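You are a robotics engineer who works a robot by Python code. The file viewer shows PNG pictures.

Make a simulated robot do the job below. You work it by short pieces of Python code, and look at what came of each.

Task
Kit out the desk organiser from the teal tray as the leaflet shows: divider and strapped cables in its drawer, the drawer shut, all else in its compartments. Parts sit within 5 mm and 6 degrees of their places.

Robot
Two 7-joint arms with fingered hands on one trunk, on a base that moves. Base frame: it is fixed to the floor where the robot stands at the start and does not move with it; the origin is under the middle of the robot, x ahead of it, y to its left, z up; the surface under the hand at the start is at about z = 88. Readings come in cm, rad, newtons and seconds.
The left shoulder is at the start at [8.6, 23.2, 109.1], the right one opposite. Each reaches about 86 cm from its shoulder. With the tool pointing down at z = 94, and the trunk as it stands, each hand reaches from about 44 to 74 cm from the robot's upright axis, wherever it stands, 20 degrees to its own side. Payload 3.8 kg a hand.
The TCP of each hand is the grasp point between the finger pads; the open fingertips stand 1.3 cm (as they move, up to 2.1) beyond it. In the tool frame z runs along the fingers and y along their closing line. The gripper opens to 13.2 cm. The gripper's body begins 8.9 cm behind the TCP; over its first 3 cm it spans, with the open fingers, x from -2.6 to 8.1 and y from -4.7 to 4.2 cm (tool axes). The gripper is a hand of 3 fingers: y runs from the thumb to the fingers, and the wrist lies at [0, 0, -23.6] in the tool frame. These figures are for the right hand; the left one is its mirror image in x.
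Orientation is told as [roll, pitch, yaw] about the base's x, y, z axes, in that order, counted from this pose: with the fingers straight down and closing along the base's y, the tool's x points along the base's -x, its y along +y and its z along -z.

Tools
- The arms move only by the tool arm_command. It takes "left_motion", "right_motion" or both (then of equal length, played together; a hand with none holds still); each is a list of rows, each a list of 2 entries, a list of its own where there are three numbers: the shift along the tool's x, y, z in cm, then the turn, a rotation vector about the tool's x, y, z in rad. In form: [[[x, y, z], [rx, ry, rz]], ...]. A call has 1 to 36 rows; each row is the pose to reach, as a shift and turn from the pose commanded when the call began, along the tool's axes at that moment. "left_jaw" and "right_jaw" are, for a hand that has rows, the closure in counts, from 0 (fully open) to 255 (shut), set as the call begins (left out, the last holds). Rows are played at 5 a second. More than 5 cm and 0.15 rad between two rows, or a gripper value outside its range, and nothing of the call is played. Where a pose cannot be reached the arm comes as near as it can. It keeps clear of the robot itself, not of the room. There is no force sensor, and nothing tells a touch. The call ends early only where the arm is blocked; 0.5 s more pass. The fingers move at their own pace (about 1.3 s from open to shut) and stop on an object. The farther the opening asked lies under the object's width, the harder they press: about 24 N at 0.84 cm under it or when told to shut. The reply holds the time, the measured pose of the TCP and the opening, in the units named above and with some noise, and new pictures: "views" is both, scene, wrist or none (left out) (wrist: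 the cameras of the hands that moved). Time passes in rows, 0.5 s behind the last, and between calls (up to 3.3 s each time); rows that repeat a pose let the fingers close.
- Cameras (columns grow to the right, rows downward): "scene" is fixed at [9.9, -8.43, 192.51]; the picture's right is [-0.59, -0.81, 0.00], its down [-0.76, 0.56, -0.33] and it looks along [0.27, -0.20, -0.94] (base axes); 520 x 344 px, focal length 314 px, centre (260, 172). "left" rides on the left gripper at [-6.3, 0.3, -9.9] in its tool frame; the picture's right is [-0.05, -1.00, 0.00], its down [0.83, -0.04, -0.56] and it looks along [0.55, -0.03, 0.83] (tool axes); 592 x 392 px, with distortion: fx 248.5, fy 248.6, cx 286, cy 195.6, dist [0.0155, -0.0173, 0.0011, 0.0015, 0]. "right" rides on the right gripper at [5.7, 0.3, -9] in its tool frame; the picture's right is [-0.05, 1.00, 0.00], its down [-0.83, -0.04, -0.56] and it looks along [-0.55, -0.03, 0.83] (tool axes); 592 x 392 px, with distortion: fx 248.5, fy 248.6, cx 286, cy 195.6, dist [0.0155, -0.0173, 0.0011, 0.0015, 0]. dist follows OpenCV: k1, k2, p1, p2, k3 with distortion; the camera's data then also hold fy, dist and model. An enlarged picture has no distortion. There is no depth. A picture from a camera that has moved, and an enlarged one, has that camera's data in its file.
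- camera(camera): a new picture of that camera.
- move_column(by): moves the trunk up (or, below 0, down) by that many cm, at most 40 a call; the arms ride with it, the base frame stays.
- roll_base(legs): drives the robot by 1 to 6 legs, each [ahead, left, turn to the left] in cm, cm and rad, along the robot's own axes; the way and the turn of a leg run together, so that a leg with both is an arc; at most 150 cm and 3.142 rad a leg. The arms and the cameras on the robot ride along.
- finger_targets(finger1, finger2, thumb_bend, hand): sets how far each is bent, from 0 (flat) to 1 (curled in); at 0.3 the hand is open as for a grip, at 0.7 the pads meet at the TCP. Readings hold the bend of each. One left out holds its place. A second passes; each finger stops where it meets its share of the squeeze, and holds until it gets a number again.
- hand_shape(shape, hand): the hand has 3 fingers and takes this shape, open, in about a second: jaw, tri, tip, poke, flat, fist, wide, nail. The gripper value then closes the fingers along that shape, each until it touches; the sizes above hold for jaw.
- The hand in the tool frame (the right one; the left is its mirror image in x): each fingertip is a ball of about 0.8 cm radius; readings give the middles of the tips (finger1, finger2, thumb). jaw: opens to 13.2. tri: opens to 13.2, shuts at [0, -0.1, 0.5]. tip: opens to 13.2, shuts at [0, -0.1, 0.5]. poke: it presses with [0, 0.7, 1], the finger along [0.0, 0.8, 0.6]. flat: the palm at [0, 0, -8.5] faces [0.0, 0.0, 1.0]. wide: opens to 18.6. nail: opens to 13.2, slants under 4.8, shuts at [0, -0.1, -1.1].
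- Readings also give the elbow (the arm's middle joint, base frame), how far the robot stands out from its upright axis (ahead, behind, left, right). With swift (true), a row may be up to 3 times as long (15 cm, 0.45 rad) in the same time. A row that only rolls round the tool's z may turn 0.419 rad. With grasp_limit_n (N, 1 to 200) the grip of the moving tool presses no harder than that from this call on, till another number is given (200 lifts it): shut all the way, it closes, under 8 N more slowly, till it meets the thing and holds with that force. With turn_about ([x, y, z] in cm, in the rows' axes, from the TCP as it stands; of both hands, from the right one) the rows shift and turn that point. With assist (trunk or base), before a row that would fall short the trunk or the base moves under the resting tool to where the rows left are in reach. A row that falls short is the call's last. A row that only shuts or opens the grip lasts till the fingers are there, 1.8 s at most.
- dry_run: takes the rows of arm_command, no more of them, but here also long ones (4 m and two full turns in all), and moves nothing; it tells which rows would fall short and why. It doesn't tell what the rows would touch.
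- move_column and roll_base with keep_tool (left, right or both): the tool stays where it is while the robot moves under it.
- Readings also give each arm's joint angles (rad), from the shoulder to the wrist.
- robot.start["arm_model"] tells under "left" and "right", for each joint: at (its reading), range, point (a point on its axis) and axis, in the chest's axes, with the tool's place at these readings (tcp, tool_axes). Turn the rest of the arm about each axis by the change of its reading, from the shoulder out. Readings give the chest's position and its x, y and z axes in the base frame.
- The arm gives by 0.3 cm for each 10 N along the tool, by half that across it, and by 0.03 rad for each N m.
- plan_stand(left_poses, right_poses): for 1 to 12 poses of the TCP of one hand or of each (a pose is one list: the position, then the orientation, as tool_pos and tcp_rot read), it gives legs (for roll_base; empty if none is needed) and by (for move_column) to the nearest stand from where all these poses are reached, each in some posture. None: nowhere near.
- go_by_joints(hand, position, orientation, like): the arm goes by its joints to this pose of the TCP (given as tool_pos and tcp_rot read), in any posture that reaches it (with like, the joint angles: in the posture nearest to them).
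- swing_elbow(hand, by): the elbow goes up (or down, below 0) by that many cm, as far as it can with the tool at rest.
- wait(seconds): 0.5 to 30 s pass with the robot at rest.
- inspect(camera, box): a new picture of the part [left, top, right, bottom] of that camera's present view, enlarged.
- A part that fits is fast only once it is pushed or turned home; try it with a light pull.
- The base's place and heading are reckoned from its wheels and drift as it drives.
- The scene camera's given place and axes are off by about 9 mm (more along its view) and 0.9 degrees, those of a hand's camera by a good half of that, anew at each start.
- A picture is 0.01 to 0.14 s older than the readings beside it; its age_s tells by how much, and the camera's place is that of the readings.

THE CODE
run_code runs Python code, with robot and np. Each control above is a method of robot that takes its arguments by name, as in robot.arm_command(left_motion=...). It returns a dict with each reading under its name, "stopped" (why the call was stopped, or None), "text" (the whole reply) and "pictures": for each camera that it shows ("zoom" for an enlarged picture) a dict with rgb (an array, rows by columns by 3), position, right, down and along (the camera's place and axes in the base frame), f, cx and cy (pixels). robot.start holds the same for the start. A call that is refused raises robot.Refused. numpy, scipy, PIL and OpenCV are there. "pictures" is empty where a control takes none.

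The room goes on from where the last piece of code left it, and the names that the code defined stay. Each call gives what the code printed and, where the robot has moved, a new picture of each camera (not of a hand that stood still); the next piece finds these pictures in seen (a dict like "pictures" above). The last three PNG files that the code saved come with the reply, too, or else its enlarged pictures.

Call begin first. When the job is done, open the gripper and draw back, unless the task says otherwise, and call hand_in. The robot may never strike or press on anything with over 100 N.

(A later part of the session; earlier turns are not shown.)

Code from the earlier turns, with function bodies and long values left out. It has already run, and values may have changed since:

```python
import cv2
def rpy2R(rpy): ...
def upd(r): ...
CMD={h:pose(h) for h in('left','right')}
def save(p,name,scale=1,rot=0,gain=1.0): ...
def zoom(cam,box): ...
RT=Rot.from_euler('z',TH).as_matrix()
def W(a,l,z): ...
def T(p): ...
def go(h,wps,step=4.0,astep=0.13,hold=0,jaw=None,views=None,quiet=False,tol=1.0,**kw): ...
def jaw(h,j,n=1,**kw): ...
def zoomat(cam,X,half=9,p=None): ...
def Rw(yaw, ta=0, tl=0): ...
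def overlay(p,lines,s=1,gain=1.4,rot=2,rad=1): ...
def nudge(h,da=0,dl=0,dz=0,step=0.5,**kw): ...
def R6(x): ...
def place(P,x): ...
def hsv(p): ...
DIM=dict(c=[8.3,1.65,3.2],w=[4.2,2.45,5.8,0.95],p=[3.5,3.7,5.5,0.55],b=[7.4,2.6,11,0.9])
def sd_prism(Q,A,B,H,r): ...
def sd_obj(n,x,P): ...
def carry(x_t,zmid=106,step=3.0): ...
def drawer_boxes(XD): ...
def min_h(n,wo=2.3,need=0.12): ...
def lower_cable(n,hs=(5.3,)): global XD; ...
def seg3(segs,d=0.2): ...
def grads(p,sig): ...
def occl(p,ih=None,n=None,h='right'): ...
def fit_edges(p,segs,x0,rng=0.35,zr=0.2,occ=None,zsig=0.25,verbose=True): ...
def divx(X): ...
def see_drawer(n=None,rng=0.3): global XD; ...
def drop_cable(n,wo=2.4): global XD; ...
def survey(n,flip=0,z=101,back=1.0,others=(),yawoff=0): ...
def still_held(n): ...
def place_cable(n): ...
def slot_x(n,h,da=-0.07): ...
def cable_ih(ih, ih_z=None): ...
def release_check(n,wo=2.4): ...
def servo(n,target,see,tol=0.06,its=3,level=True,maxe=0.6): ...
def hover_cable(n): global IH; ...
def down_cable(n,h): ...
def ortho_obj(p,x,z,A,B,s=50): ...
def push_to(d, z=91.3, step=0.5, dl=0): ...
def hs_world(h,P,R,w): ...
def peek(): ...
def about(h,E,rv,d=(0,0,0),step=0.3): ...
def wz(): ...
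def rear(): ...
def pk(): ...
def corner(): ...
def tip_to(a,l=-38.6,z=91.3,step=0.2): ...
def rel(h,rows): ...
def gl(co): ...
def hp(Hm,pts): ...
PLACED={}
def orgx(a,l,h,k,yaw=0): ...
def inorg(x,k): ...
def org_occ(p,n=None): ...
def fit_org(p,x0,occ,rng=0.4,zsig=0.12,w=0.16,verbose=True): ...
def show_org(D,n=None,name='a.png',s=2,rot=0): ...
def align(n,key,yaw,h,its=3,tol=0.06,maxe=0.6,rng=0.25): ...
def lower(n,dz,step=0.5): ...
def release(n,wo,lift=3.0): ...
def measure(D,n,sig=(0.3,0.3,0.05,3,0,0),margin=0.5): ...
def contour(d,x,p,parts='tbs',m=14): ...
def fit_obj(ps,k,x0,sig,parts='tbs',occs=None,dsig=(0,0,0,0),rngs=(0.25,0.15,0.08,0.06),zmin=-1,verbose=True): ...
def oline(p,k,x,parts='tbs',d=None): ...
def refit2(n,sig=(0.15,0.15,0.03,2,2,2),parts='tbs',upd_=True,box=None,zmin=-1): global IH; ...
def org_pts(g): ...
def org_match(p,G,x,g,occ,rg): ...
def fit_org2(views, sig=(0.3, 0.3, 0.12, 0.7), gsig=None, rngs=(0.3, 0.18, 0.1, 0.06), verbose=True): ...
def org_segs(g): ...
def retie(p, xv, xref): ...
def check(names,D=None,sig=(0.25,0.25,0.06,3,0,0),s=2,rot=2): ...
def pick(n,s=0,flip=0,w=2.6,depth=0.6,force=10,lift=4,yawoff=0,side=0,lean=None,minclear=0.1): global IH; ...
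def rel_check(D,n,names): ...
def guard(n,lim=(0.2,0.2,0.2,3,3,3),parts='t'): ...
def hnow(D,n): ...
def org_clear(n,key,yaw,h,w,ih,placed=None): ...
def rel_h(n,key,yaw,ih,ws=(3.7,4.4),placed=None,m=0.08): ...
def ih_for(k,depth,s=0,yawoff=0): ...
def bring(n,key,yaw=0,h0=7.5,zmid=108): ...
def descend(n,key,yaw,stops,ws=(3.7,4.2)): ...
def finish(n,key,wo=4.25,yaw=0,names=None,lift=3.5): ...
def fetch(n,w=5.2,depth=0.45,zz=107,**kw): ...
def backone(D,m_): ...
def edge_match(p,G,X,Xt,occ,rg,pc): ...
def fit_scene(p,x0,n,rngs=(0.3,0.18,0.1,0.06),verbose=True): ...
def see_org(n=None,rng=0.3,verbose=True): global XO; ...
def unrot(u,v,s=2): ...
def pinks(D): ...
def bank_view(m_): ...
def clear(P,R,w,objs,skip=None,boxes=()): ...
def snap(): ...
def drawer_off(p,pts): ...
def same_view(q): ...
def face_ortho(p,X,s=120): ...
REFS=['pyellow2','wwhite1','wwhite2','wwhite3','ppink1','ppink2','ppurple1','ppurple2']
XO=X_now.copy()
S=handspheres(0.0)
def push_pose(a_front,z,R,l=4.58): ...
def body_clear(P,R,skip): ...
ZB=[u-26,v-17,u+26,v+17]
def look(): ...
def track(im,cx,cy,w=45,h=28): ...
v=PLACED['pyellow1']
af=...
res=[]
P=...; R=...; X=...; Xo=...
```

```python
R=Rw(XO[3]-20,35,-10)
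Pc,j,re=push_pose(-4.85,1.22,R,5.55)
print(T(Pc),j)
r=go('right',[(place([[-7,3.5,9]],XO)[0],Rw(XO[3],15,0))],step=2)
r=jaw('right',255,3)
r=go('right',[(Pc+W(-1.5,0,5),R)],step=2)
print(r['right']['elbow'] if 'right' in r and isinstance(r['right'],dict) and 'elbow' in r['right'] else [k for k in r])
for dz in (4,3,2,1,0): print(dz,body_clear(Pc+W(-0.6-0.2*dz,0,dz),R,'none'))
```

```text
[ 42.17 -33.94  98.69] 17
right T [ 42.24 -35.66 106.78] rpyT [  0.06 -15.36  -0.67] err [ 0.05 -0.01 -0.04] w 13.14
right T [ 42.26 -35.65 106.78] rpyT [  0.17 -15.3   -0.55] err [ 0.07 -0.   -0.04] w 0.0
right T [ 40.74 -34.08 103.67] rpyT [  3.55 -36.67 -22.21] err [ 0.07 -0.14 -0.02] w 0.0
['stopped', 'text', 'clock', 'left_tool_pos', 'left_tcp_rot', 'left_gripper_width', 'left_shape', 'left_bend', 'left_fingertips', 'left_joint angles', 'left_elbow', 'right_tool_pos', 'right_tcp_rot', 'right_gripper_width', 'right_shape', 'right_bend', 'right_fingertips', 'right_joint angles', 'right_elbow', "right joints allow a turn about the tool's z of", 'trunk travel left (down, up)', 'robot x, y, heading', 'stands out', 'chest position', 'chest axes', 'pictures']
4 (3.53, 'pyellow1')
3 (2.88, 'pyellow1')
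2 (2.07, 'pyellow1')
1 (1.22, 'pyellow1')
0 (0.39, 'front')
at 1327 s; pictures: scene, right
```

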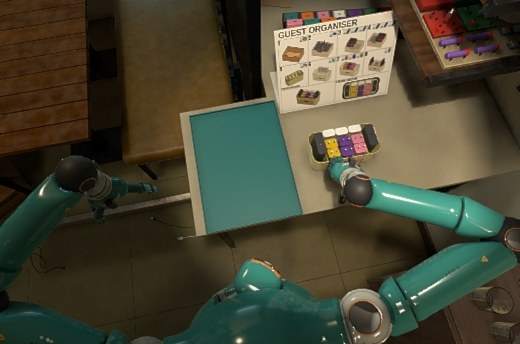

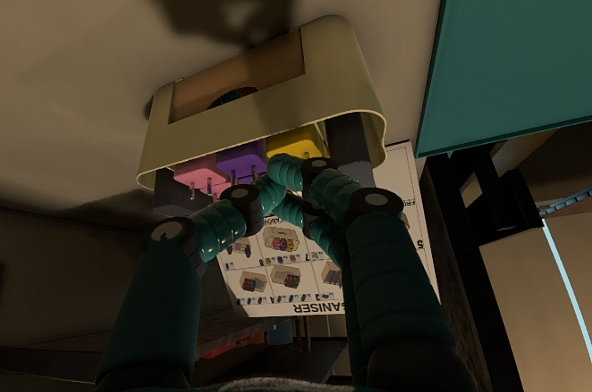

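```python
print(r['right_elbow'], r['chest position'], r['trunk travel left (down, up)'])
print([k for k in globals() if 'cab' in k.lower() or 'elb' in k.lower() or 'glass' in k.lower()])
save(zoom('scene',[400,190,520,344])['rgb'],'b.png')
```

```text
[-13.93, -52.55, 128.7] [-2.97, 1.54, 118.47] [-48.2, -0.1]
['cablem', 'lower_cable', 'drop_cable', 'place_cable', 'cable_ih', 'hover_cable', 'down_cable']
at 1327 s; pictures: b.png
```

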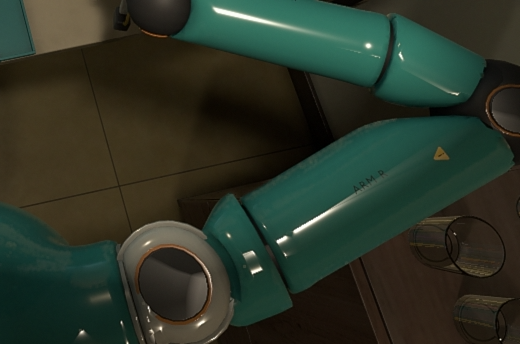

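```python
r=go('right',[(Pc+W(-1.1,0,2),R)],step=1); print(r['right_elbow'])
r=go('right',[(Pc+W(-0.6,0,0.05),R)],step=0.5,hold=2); print(r['right_elbow'])
z0=zoom('scene',ZB); ref=z0['rgb'].astype(np.float32); print(ref.shape)
save(cv2.resize(z0['rgb'],None,fx=2,fy=2,interpolation=cv2.INTER_CUBIC),'b.png')
Z=zoomat('right',place([[-4,4.5,1]],XO)[0],5); save(np.rot90(Z['rgb'],2),'c.png')
```

```text
right T [ 41.17 -33.94 100.7 ] rpyT [  3.44 -36.55 -22.04] err [ 0.1  -0.    0.01] w 0.0
[-12.76, -53.02, 127.79]
right T [ 41.73 -34.15  98.78] rpyT [  3.44 -36.55 -22.04] err [ 0.16 -0.22  0.04] w 0.0
[-12.08, -52.87, 127.22]
(344, 520, 3)
at 1330 s; pictures: scene, right, b.png, c.png
```

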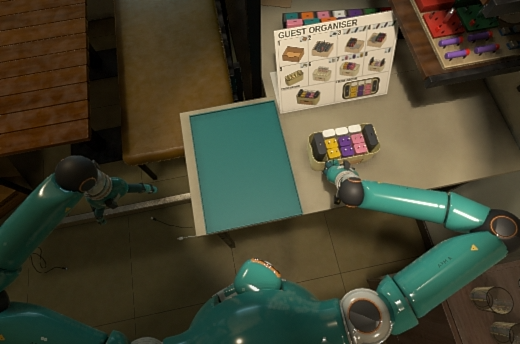

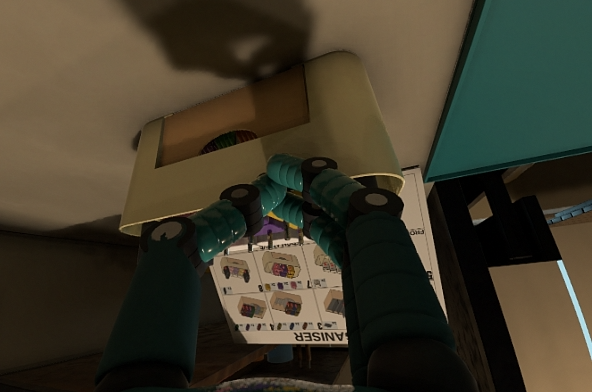

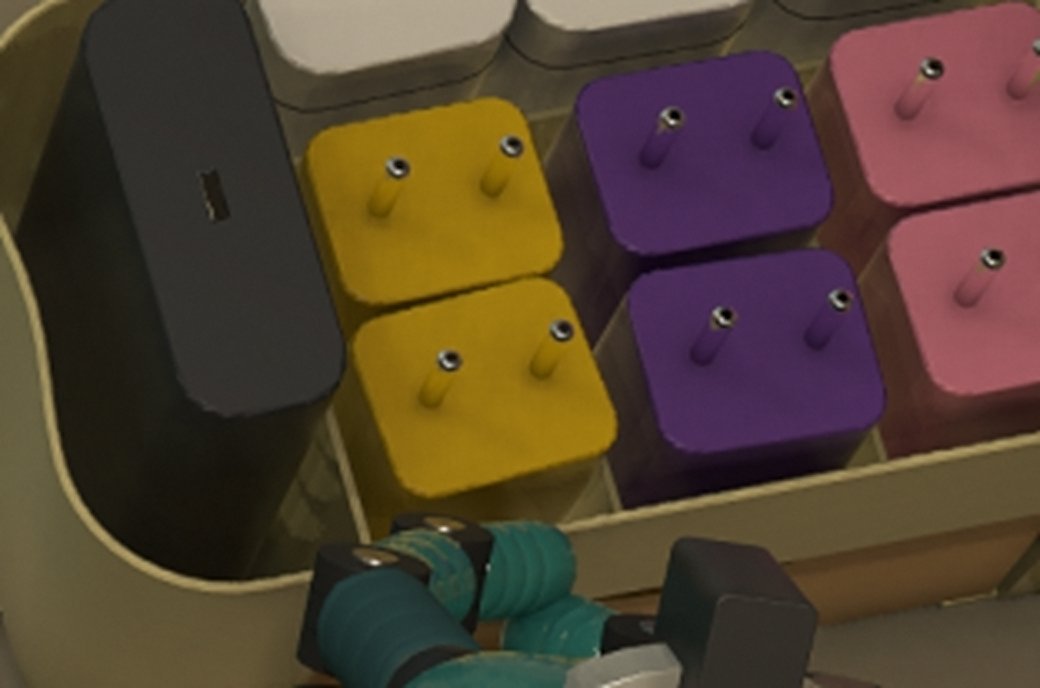

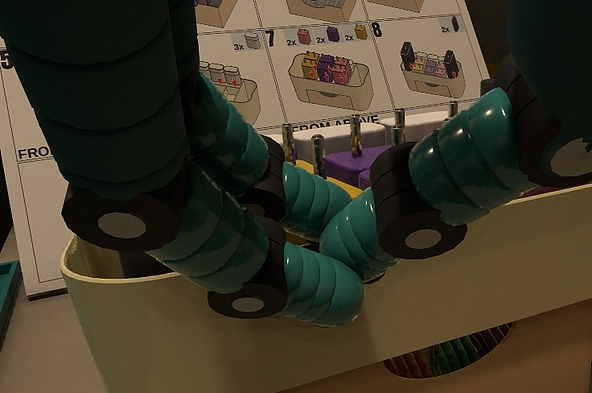

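```python
print(r['right_fingertips'], r['right_bend'])
print(S[[1,17,33]])
ft=np.array(r['right_fingertips'],float).reshape(-1,3) if not isinstance(r['right_fingertips'],dict) else np.array(list(r['right_fingertips'].values()))
Pm=np.array(r['right_tool_pos']); Rm=rpy2R(r['right_tcp_rot'])
print('tips', ft)
if np.abs(ft).max()<20: ftw=ft@Rm.T+Pm
else: ftw=ft
print([( (T(q)-XO[:3])@R6(XO)).round(2) for q in ftw])
v=PLACED['pyellow1']; x=orgx(v[0],v[1],0,'p',v[2])
L=[(oline(z0,'p',np.r_[x,np.zeros(6-len(x))] if len(x)<6 else x,'t'),(0,255,255)),(ftw,(255,0,0)),(S[16:24,:3]@Rm.T+Pm,(255,255,0))]
save(overlay(z0,L,2,1.2,0,2),'b.png')
```

```text
[[1.15, 0.22, 0.43], [-1.17, 0.28, 0.46], [-0.04, -0.6, 0.14]] [0.73, 0.73, 0.72]
[[ 1.2   0.81  0.5   0.8 ]
 [-1.2   0.81  0.5   0.8 ]
 [ 0.   -0.79  0.36  0.8 ]]
tips [[ 1.15  0.22  0.43]
 [-1.17  0.28  0.46]
 [-0.04 -0.6   0.14]]
[array([-8.02,  5.46, -0.06]), array([-6.25,  4.84,  1.31]), array([-7.56,  4.39,  0.85])]
at 1330 s; pictures: b.png
```

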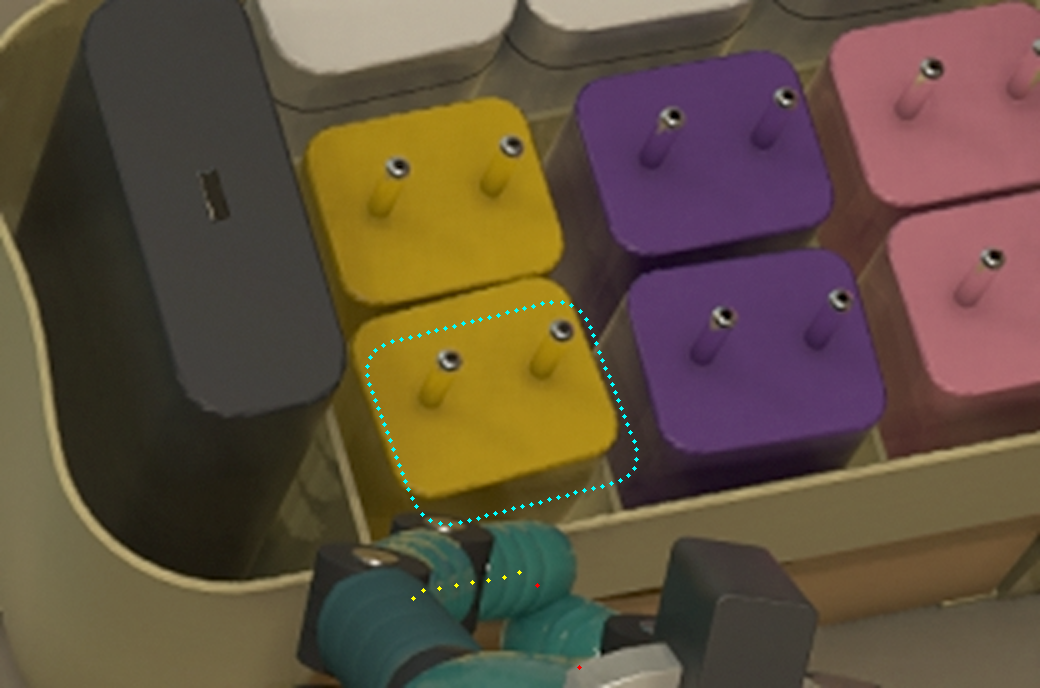

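```python
print(body_clear(CMD['right'][0]+W(0.7,0.8,0),R,'pyellow1'))
r=nudge('right',0,0.8,0,step=0.4,hold=2)
def tipo(r):
    ft=np.array(r['right_fingertips'],float); q=ft@rpy2R(r['right_tcp_rot']).T+np.array(r['right_tool_pos'])
    return np.array([(T(u)-XO[:3])@R6(XO) for u in q]).round(2)
print(tipo(r))
z0=zoom('scene',ZB); ref=z0['rgb'].astype(np.float32)
def mon():
    z=zoom('scene',ZB); im=z['rgb']
    pl=track(im,221,186,14,18); pr=track(im,277,171,14,18); b=track(im,225,88,45,28); bk=track(im,107,98,20,25); wall=track(im,450,232,40,16)
    d=(pr-pl); ang=np.degrees((d[0]*0.966+d[1]*0.26)/1.95)
    print('Lprong',pl.round(2),'Rprong',pr.round(2),'dyaw %.1f'%ang,'back',b.round(2),'bank',bk.round(2),'wall',wall.round(2))
    return z,pl,pr,ang
z,pl,pr,ang=mon()
for i in range(8):
    r=nudge('right',0.1,0,0,step=0.1,hold=1,quiet=True); print(i,tipo(r)[1],end=' ')
    z,pl,pr,ang=mon()
    if pl[0]>0.04 or pr[0]>0.04: break
save(cv2.resize(z['rgb'],None,fx=2,fy=2,interpolation=cv2.INTER_CUBIC),'b.png')
```

```text
(0.34, 'front')
right T [ 41.69 -33.19  98.84] rpyT [  3.38 -36.5  -21.98] err [ 0.12 -0.05  0.1 ] w 0.0
[[-8.07  6.43  0.01]
 [-6.3   5.8   1.36]
 [-7.62  5.35  0.91]]
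Lprong [-0.  0.] Rprong [ 0. -0.] dyaw 0.0 back [ 0. -0.] bank [-0.  0.] wall [ 0. -0.]
0 [-6.28  5.85  1.38] Lprong [-0.  0.] Rprong [ 0. -0.] dyaw 0.0 back [ 0. -0.] bank [-0. -0.] wall [0. 0.]
1 [-6.15  5.78  1.17] Lprong [ 0. -0.] Rprong [ 0. -0.] dyaw 0.0 back [-0. -0.] bank [ 0. -0.] wall [0. 0.]
2 [-6.15  5.76  1.32] Lprong [-0.  0.] Rprong [ 0. -0.] dyaw 0.0 back [-0.  0.] bank [ 0. -0.] wall [0. 0.]
3 [-5.84  5.87  1.36] Lprong [ 0. -0.] Rprong [ 0. -0.] dyaw 0.0 back [-0. -0.] bank [-0. -0.] wall [ 0. -0.]
4 [-5.64  5.8   1.3 ] Lprong [-0.  0.] Rprong [ 0. -0.] dyaw 0.0 back [-0.  0.] bank [-0.  0.] wall [0. 0.]
5 [-5.76  5.69  1.21] Lprong [-0. -0.] Rprong [ 0. -0.] dyaw 0.0 back [-0.  0.] bank [-0. -0.] wall [0. 0.]
6 [-5.7   5.77  1.24] Lprong [-0. -0.] Rprong [ 0. -0.] dyaw 0.0 back [-0. -0.] bank [-0.  0.] wall [0. 0.]
7 [-5.55  5.7   1.32] Lprong [ 0. -0.] Rprong [ 0.01 -0.  ] dyaw 0.0 back [ 0.01 -0.  ] bank [0. 0.] wall [0. 0.]
at 1335 s; pictures: scene, right, b.png
```

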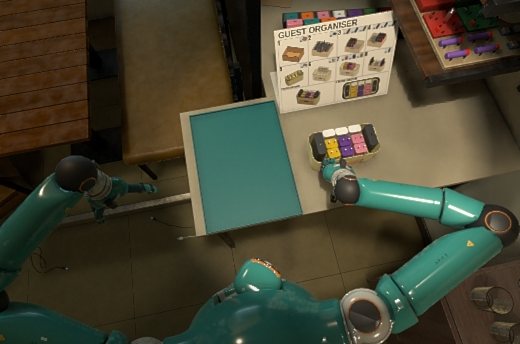

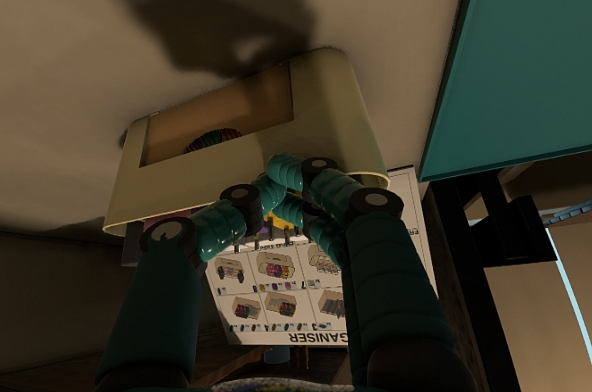

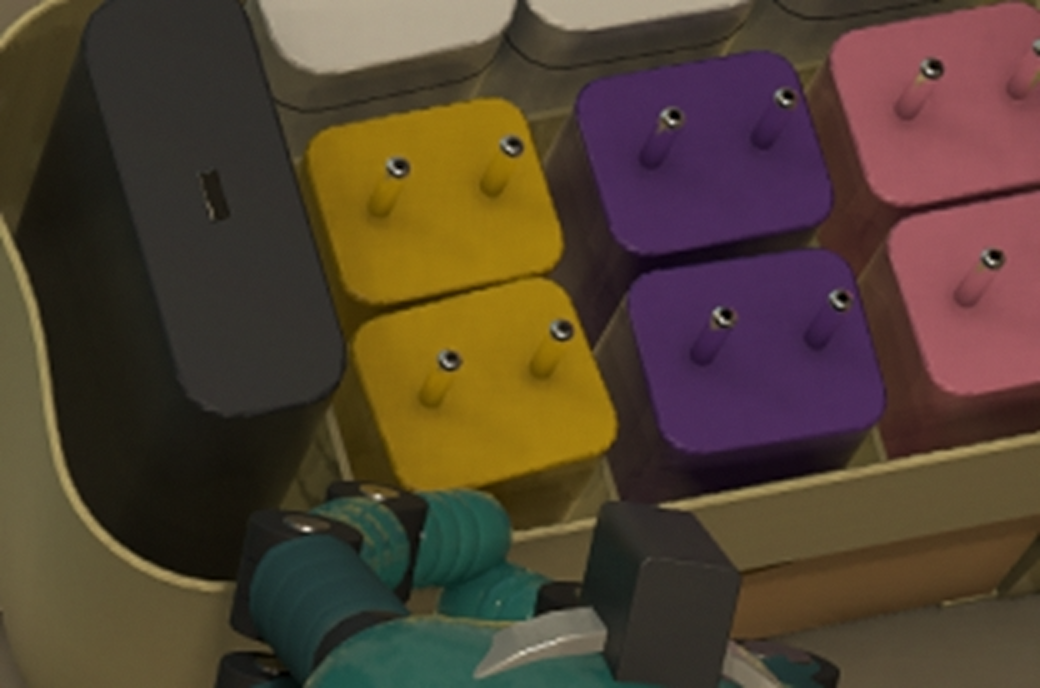

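```python
for i in range(8):
    r=nudge('right',0.05,0,0,step=0.1,hold=1,quiet=True); print(i,tipo(r)[1],end=' ')
    z,pl,pr,ang=mon()
    if ang<-2.8 or (pl[0]+pr[0])/2>0.09 or ang>0.7: break
save(cv2.resize(z['rgb'],None,fx=2,fy=2,interpolation=cv2.INTER_CUBIC),'b.png')
```

```text
0 [-5.42  5.77  1.3 ] Lprong [0.09 0.03] Rprong [ 0.04 -0.  ] dyaw -1.6 back [ 0.03 -0.01] bank [ 0. -0.] wall [0. 0.]
1 [-5.41  5.77  1.3 ] Lprong [0.1  0.03] Rprong [0.04 0.  ] dyaw -1.8 back [ 0.04 -0.01] bank [-0. -0.] wall [0. 0.]
2 [-5.41  5.77  1.3 ] Lprong [0.09 0.04] Rprong [0.04 0.01] dyaw -1.8 back [ 0.03 -0.  ] bank [0. 0.] wall [0. 0.]
3 [-5.25  5.75  1.17] Lprong [0.17 0.08] Rprong [0.07 0.03] dyaw -3.2 back [0.05 0.  ] bank [-0.  0.] wall [0. 0.]
at 1337 s; pictures: scene, b.png
```

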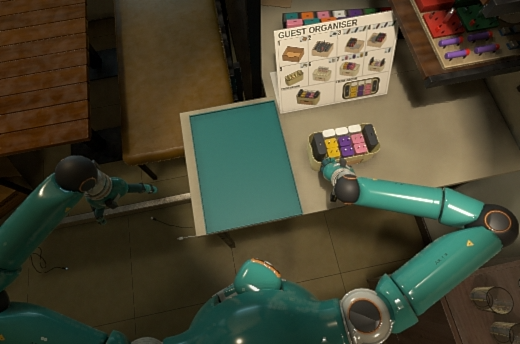

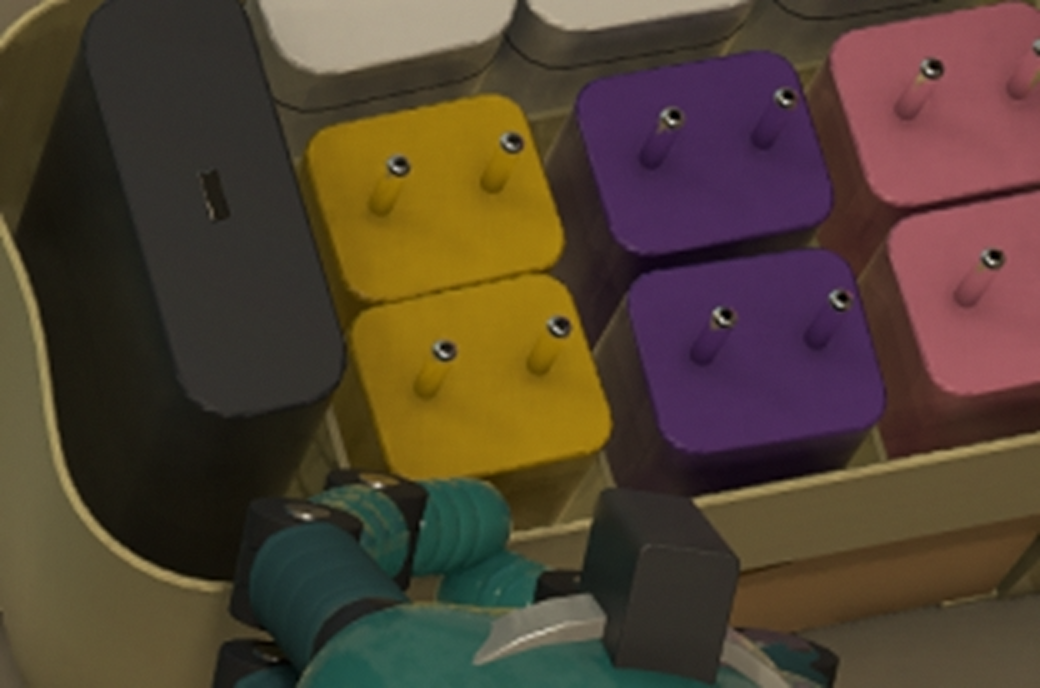

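```python
r=nudge('right',-0.9,0,0.2,step=0.3,hold=1); z,pl,pr,ang=mon()
r=nudge('right',-0.6,-0.3,4.0,step=1.0)
r=go('right',[(place([[-7,3.5,9]],XO)[0],Rw(XO[3],15,0))],step=2)
r=jaw('right',0,3)
r=go('right',[(place([[1.5,3,8.5]],XO)[0],Rw(0))],step=2,hold=2)
PLACED['pyellow1']=(-3.03,4.52,1.5); PLACED['pyellow2']=(0.3,4.4,0)
D=check(['pyellow1','pyellow2','ppurple1','ppurple2','ppink1','ppink2'])
print(XO)
```

```text
right T [ 41.82 -33.22  99.02] rpyT [  3.38 -36.5  -21.93] err [ 0.15 -0.08  0.08] w 0.0
Lprong [0.17 0.08] Rprong [0.07 0.04] dyaw -3.2 back [ 0.05 -0.01] bank [-0.  0.] wall [0. 0.]
right T [ 41.27 -33.58 102.84] rpyT [  3.44 -36.5  -22.15] err [ 0.2  -0.14 -0.1 ] w 0.0
right T [ 42.29 -35.74 106.88] rpyT [  0.23 -15.7   -1.13] err [ 0.09 -0.09  0.06] w 0.0
right T [ 42.26 -35.84 106.82] rpyT [  0.34 -15.58  -1.13] err [ 0.07 -0.19  0.  ] w 13.17
right T [ 50.71 -36.41 106.51] rpyT [ 0.11 -0.17  0.08] err [ 0.03 -0.15  0.19] w 13.18
pyellow1 stands at [-2.97  4.52 -0.03  2.78]
pyellow2 stands at [0.25 4.36 0.1  1.27]
ppurple1 stands at [-3.37 -0.01  0.03 -2.28]
ppurple2 stands at [ 0.2  -0.17  0.04 -0.87]
ppink1 stands at [-3.18 -4.54 -0.03 -0.01]
ppink2 stands at [ 0.25 -4.57 -0.02 -0.1 ]
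[ 49.14 -39.22  97.81  -0.73]
at 1344 s; pictures: scene, right, a.png
```

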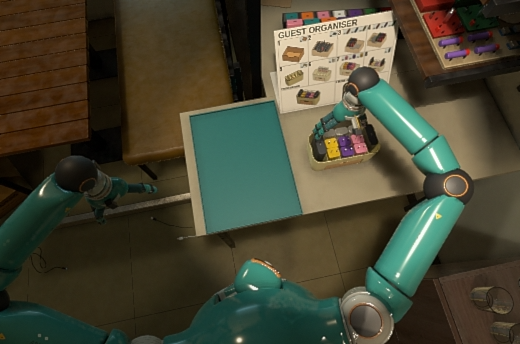

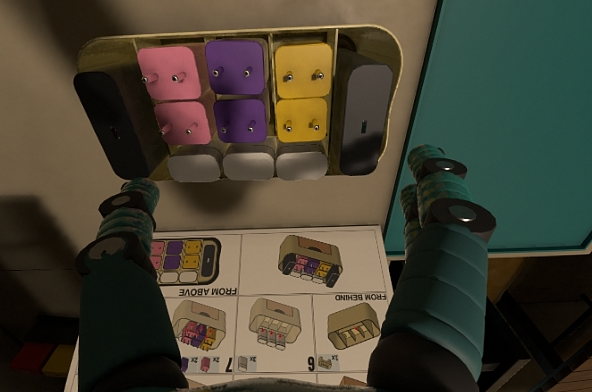

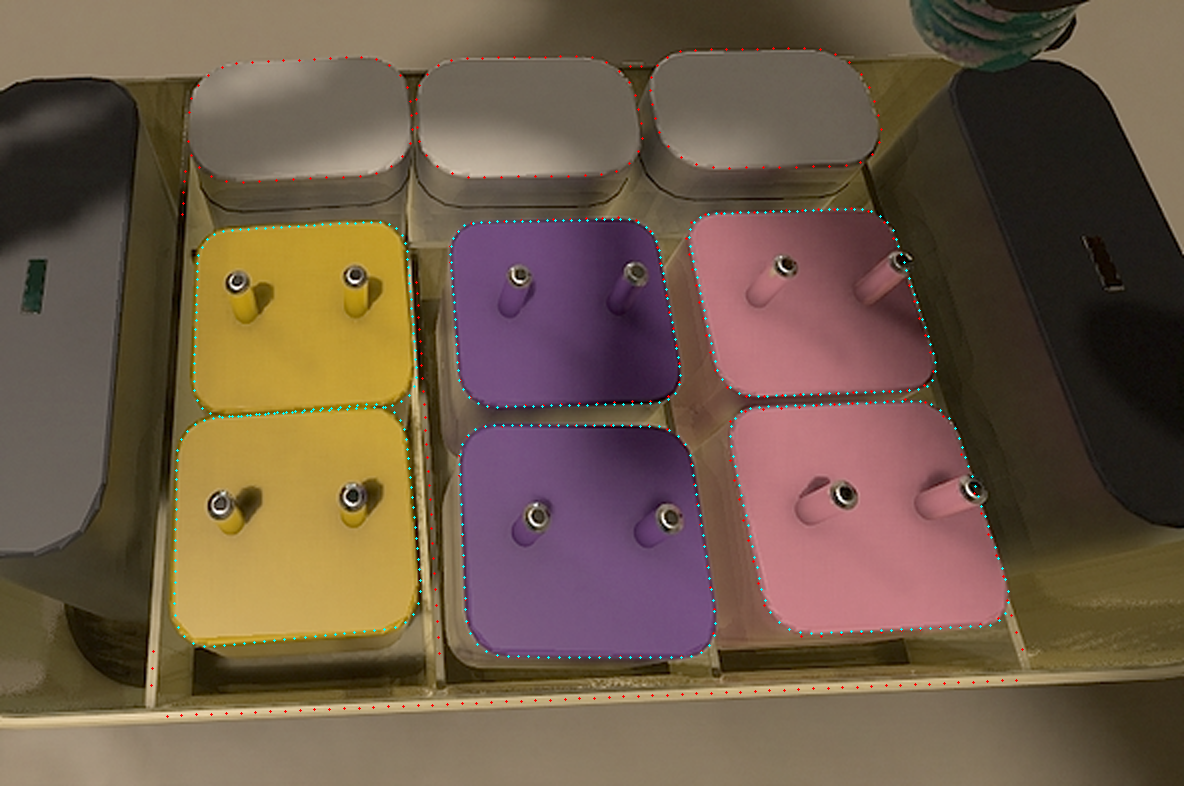

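```python
r=nudge('right',-2,0,5,step=2)
r=go('right',[(place([[-13,3,10]],XO)[0],Rw(XO[3],15,0))],step=2,hold=2); print(r['right_elbow'])
Z=zoomat('right',place([[-3,0,-3]],XO)[0],10); save(np.rot90(overlay(Z,[],2,1.4,0),2),'c.png')
r=go('right',[(place([[-14,10,16]],XO)[0],Rw(XO[3],5,0))],step=2,hold=1); print(r['right_elbow'])
r=upd(robot.wait(seconds=3))
print(r['right_gripper_width'],r['left_gripper_width'],r['right_tool_pos'],r['left_tool_pos'])
z=zoom('scene',[295,110,395,176]); save(cv2.resize(z['rgb'],None,fx=2,fy=2,interpolation=cv2.INTER_CUBIC),'b.png')
Z=zoomat('right',W(70,-42,100),16); save(np.rot90(overlay(Z,[],2,1.4,0),2),'a.png')
```

```text
right T [ 48.71 -36.37 111.55] rpyT [-0.   -0.29  0.08] err [ 0.03 -0.1   0.23] w 13.18
right T [ 36.26 -36.11 107.81] rpyT [  0.06 -15.41  -0.84] err [ 0.08 -0.05 -0.  ] w 13.18
[-17.29, -51.31, 130.31]
right T [ 35.24 -29.09 113.78] rpyT [-0.06 -5.5  -0.78] err [-0.03 -0.05 -0.03] w 13.18
[-9.45, -51.7, 132.16]
13.18 13.17 [19.64, -41.26, 113.78] [46.61, 8.09, 113.02]
at 1352 s; pictures: scene, right, c.png, b.png, a.png
```

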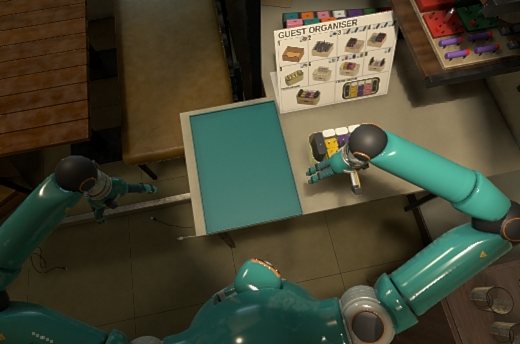

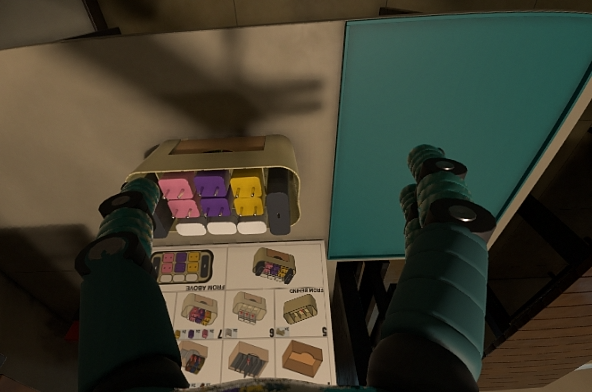

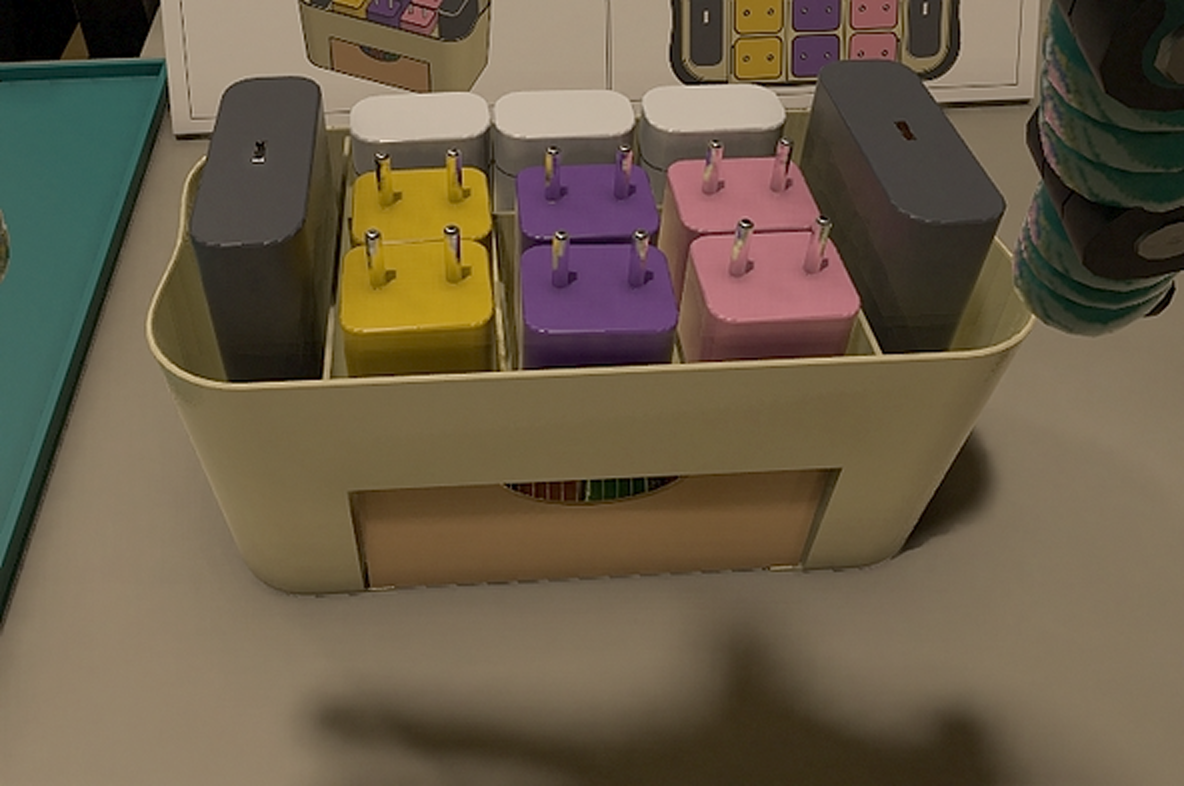

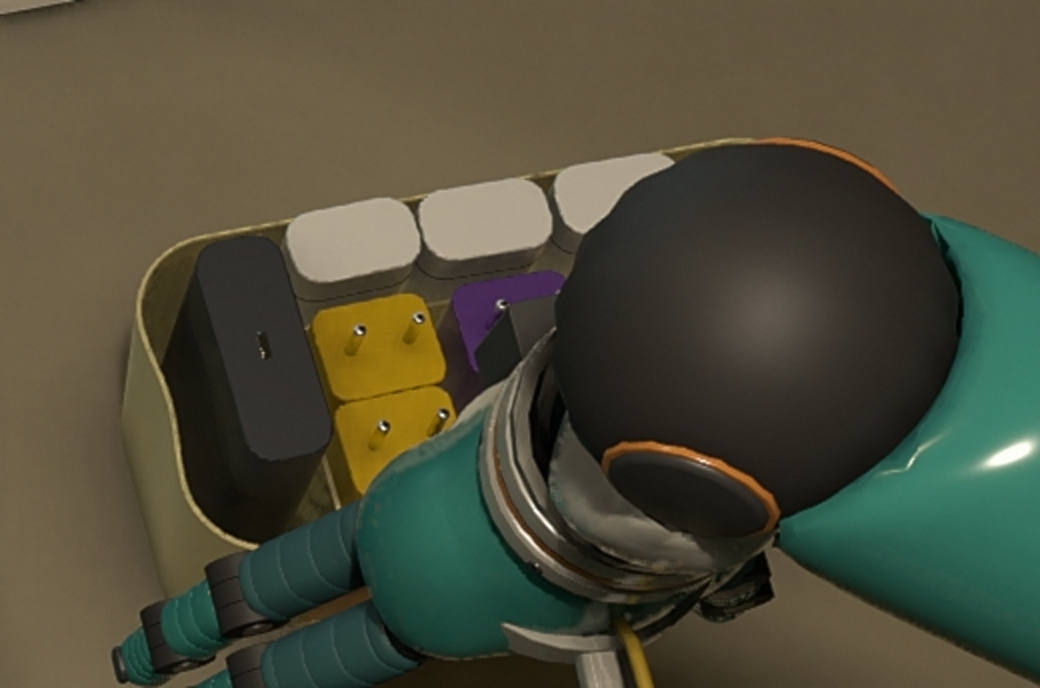

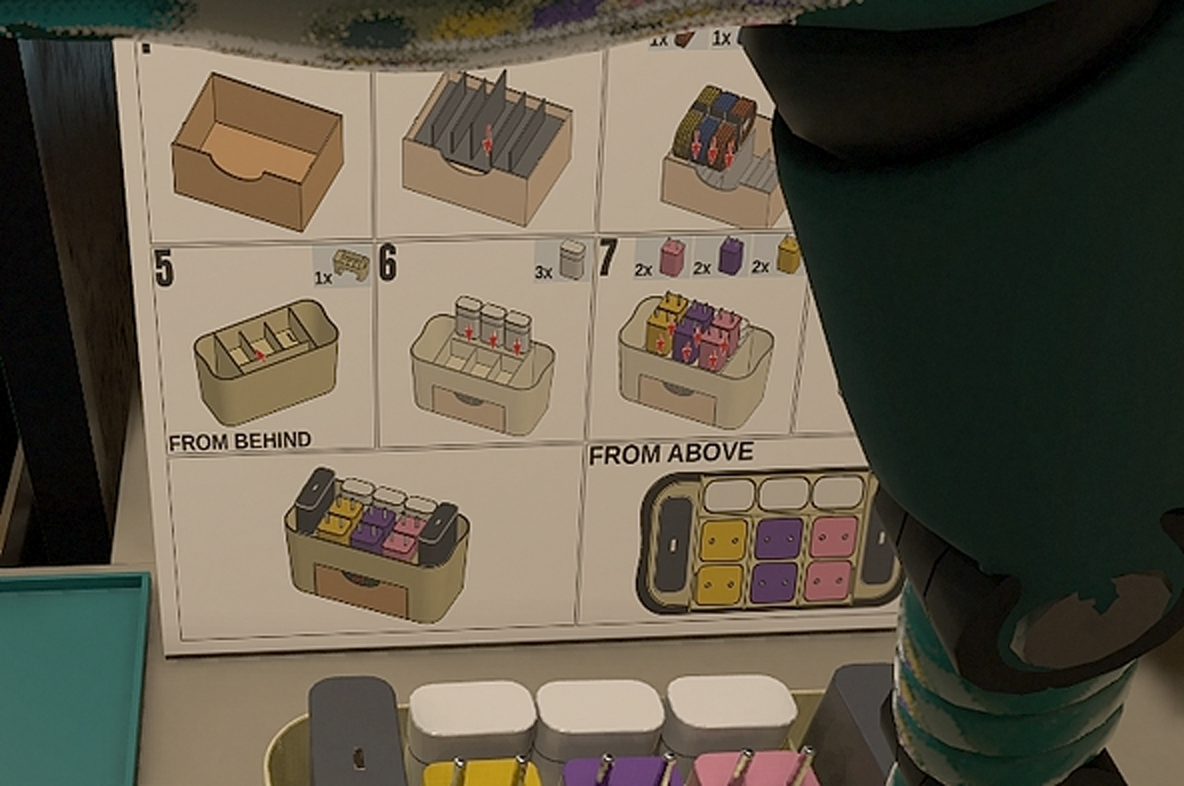

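```python
r=go('right',[(W(33,-18,115),Rw(10,5,0))],step=2,hold=1); print(r['right_elbow'], r['stopped'])
r=upd(robot.wait(seconds=3))
z=zoom('scene',[295,110,395,176]); save(cv2.resize(z['rgb'],None,fx=2,fy=2,interpolation=cv2.INTER_CUBIC),'b.png')
```

```text
right T [ 33.15 -18.14 114.83] rpyT [-1.03 -5.5   9.99] err [ 0.15 -0.14 -0.17] w 13.18
[-1.39, -49.95, 134.85] None
at 1356 s; pictures: scene, right, b.png
```

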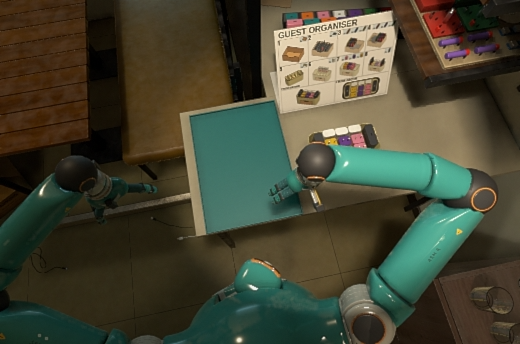

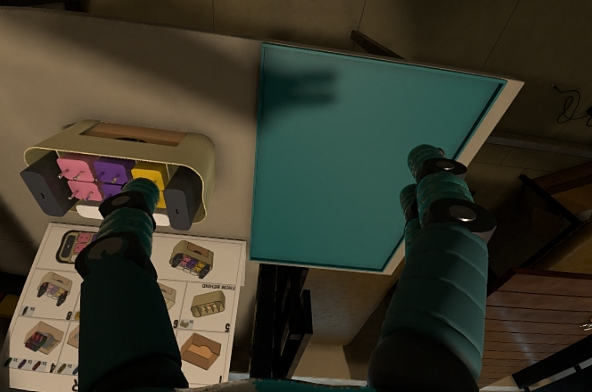

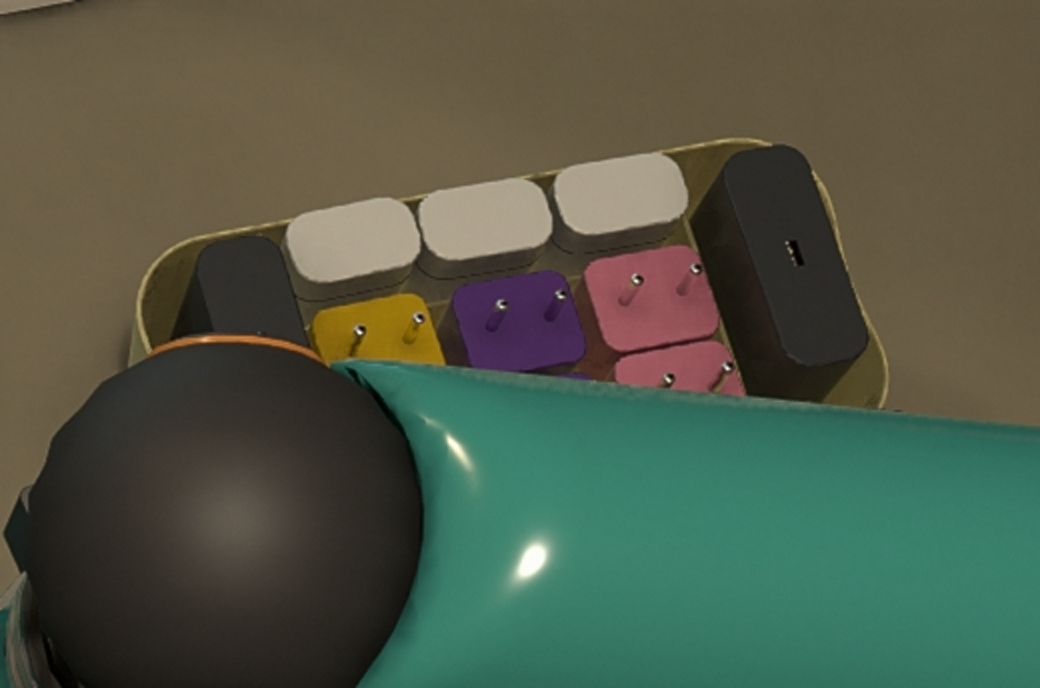

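Request:
hand_in()

```text
Handed in.
```

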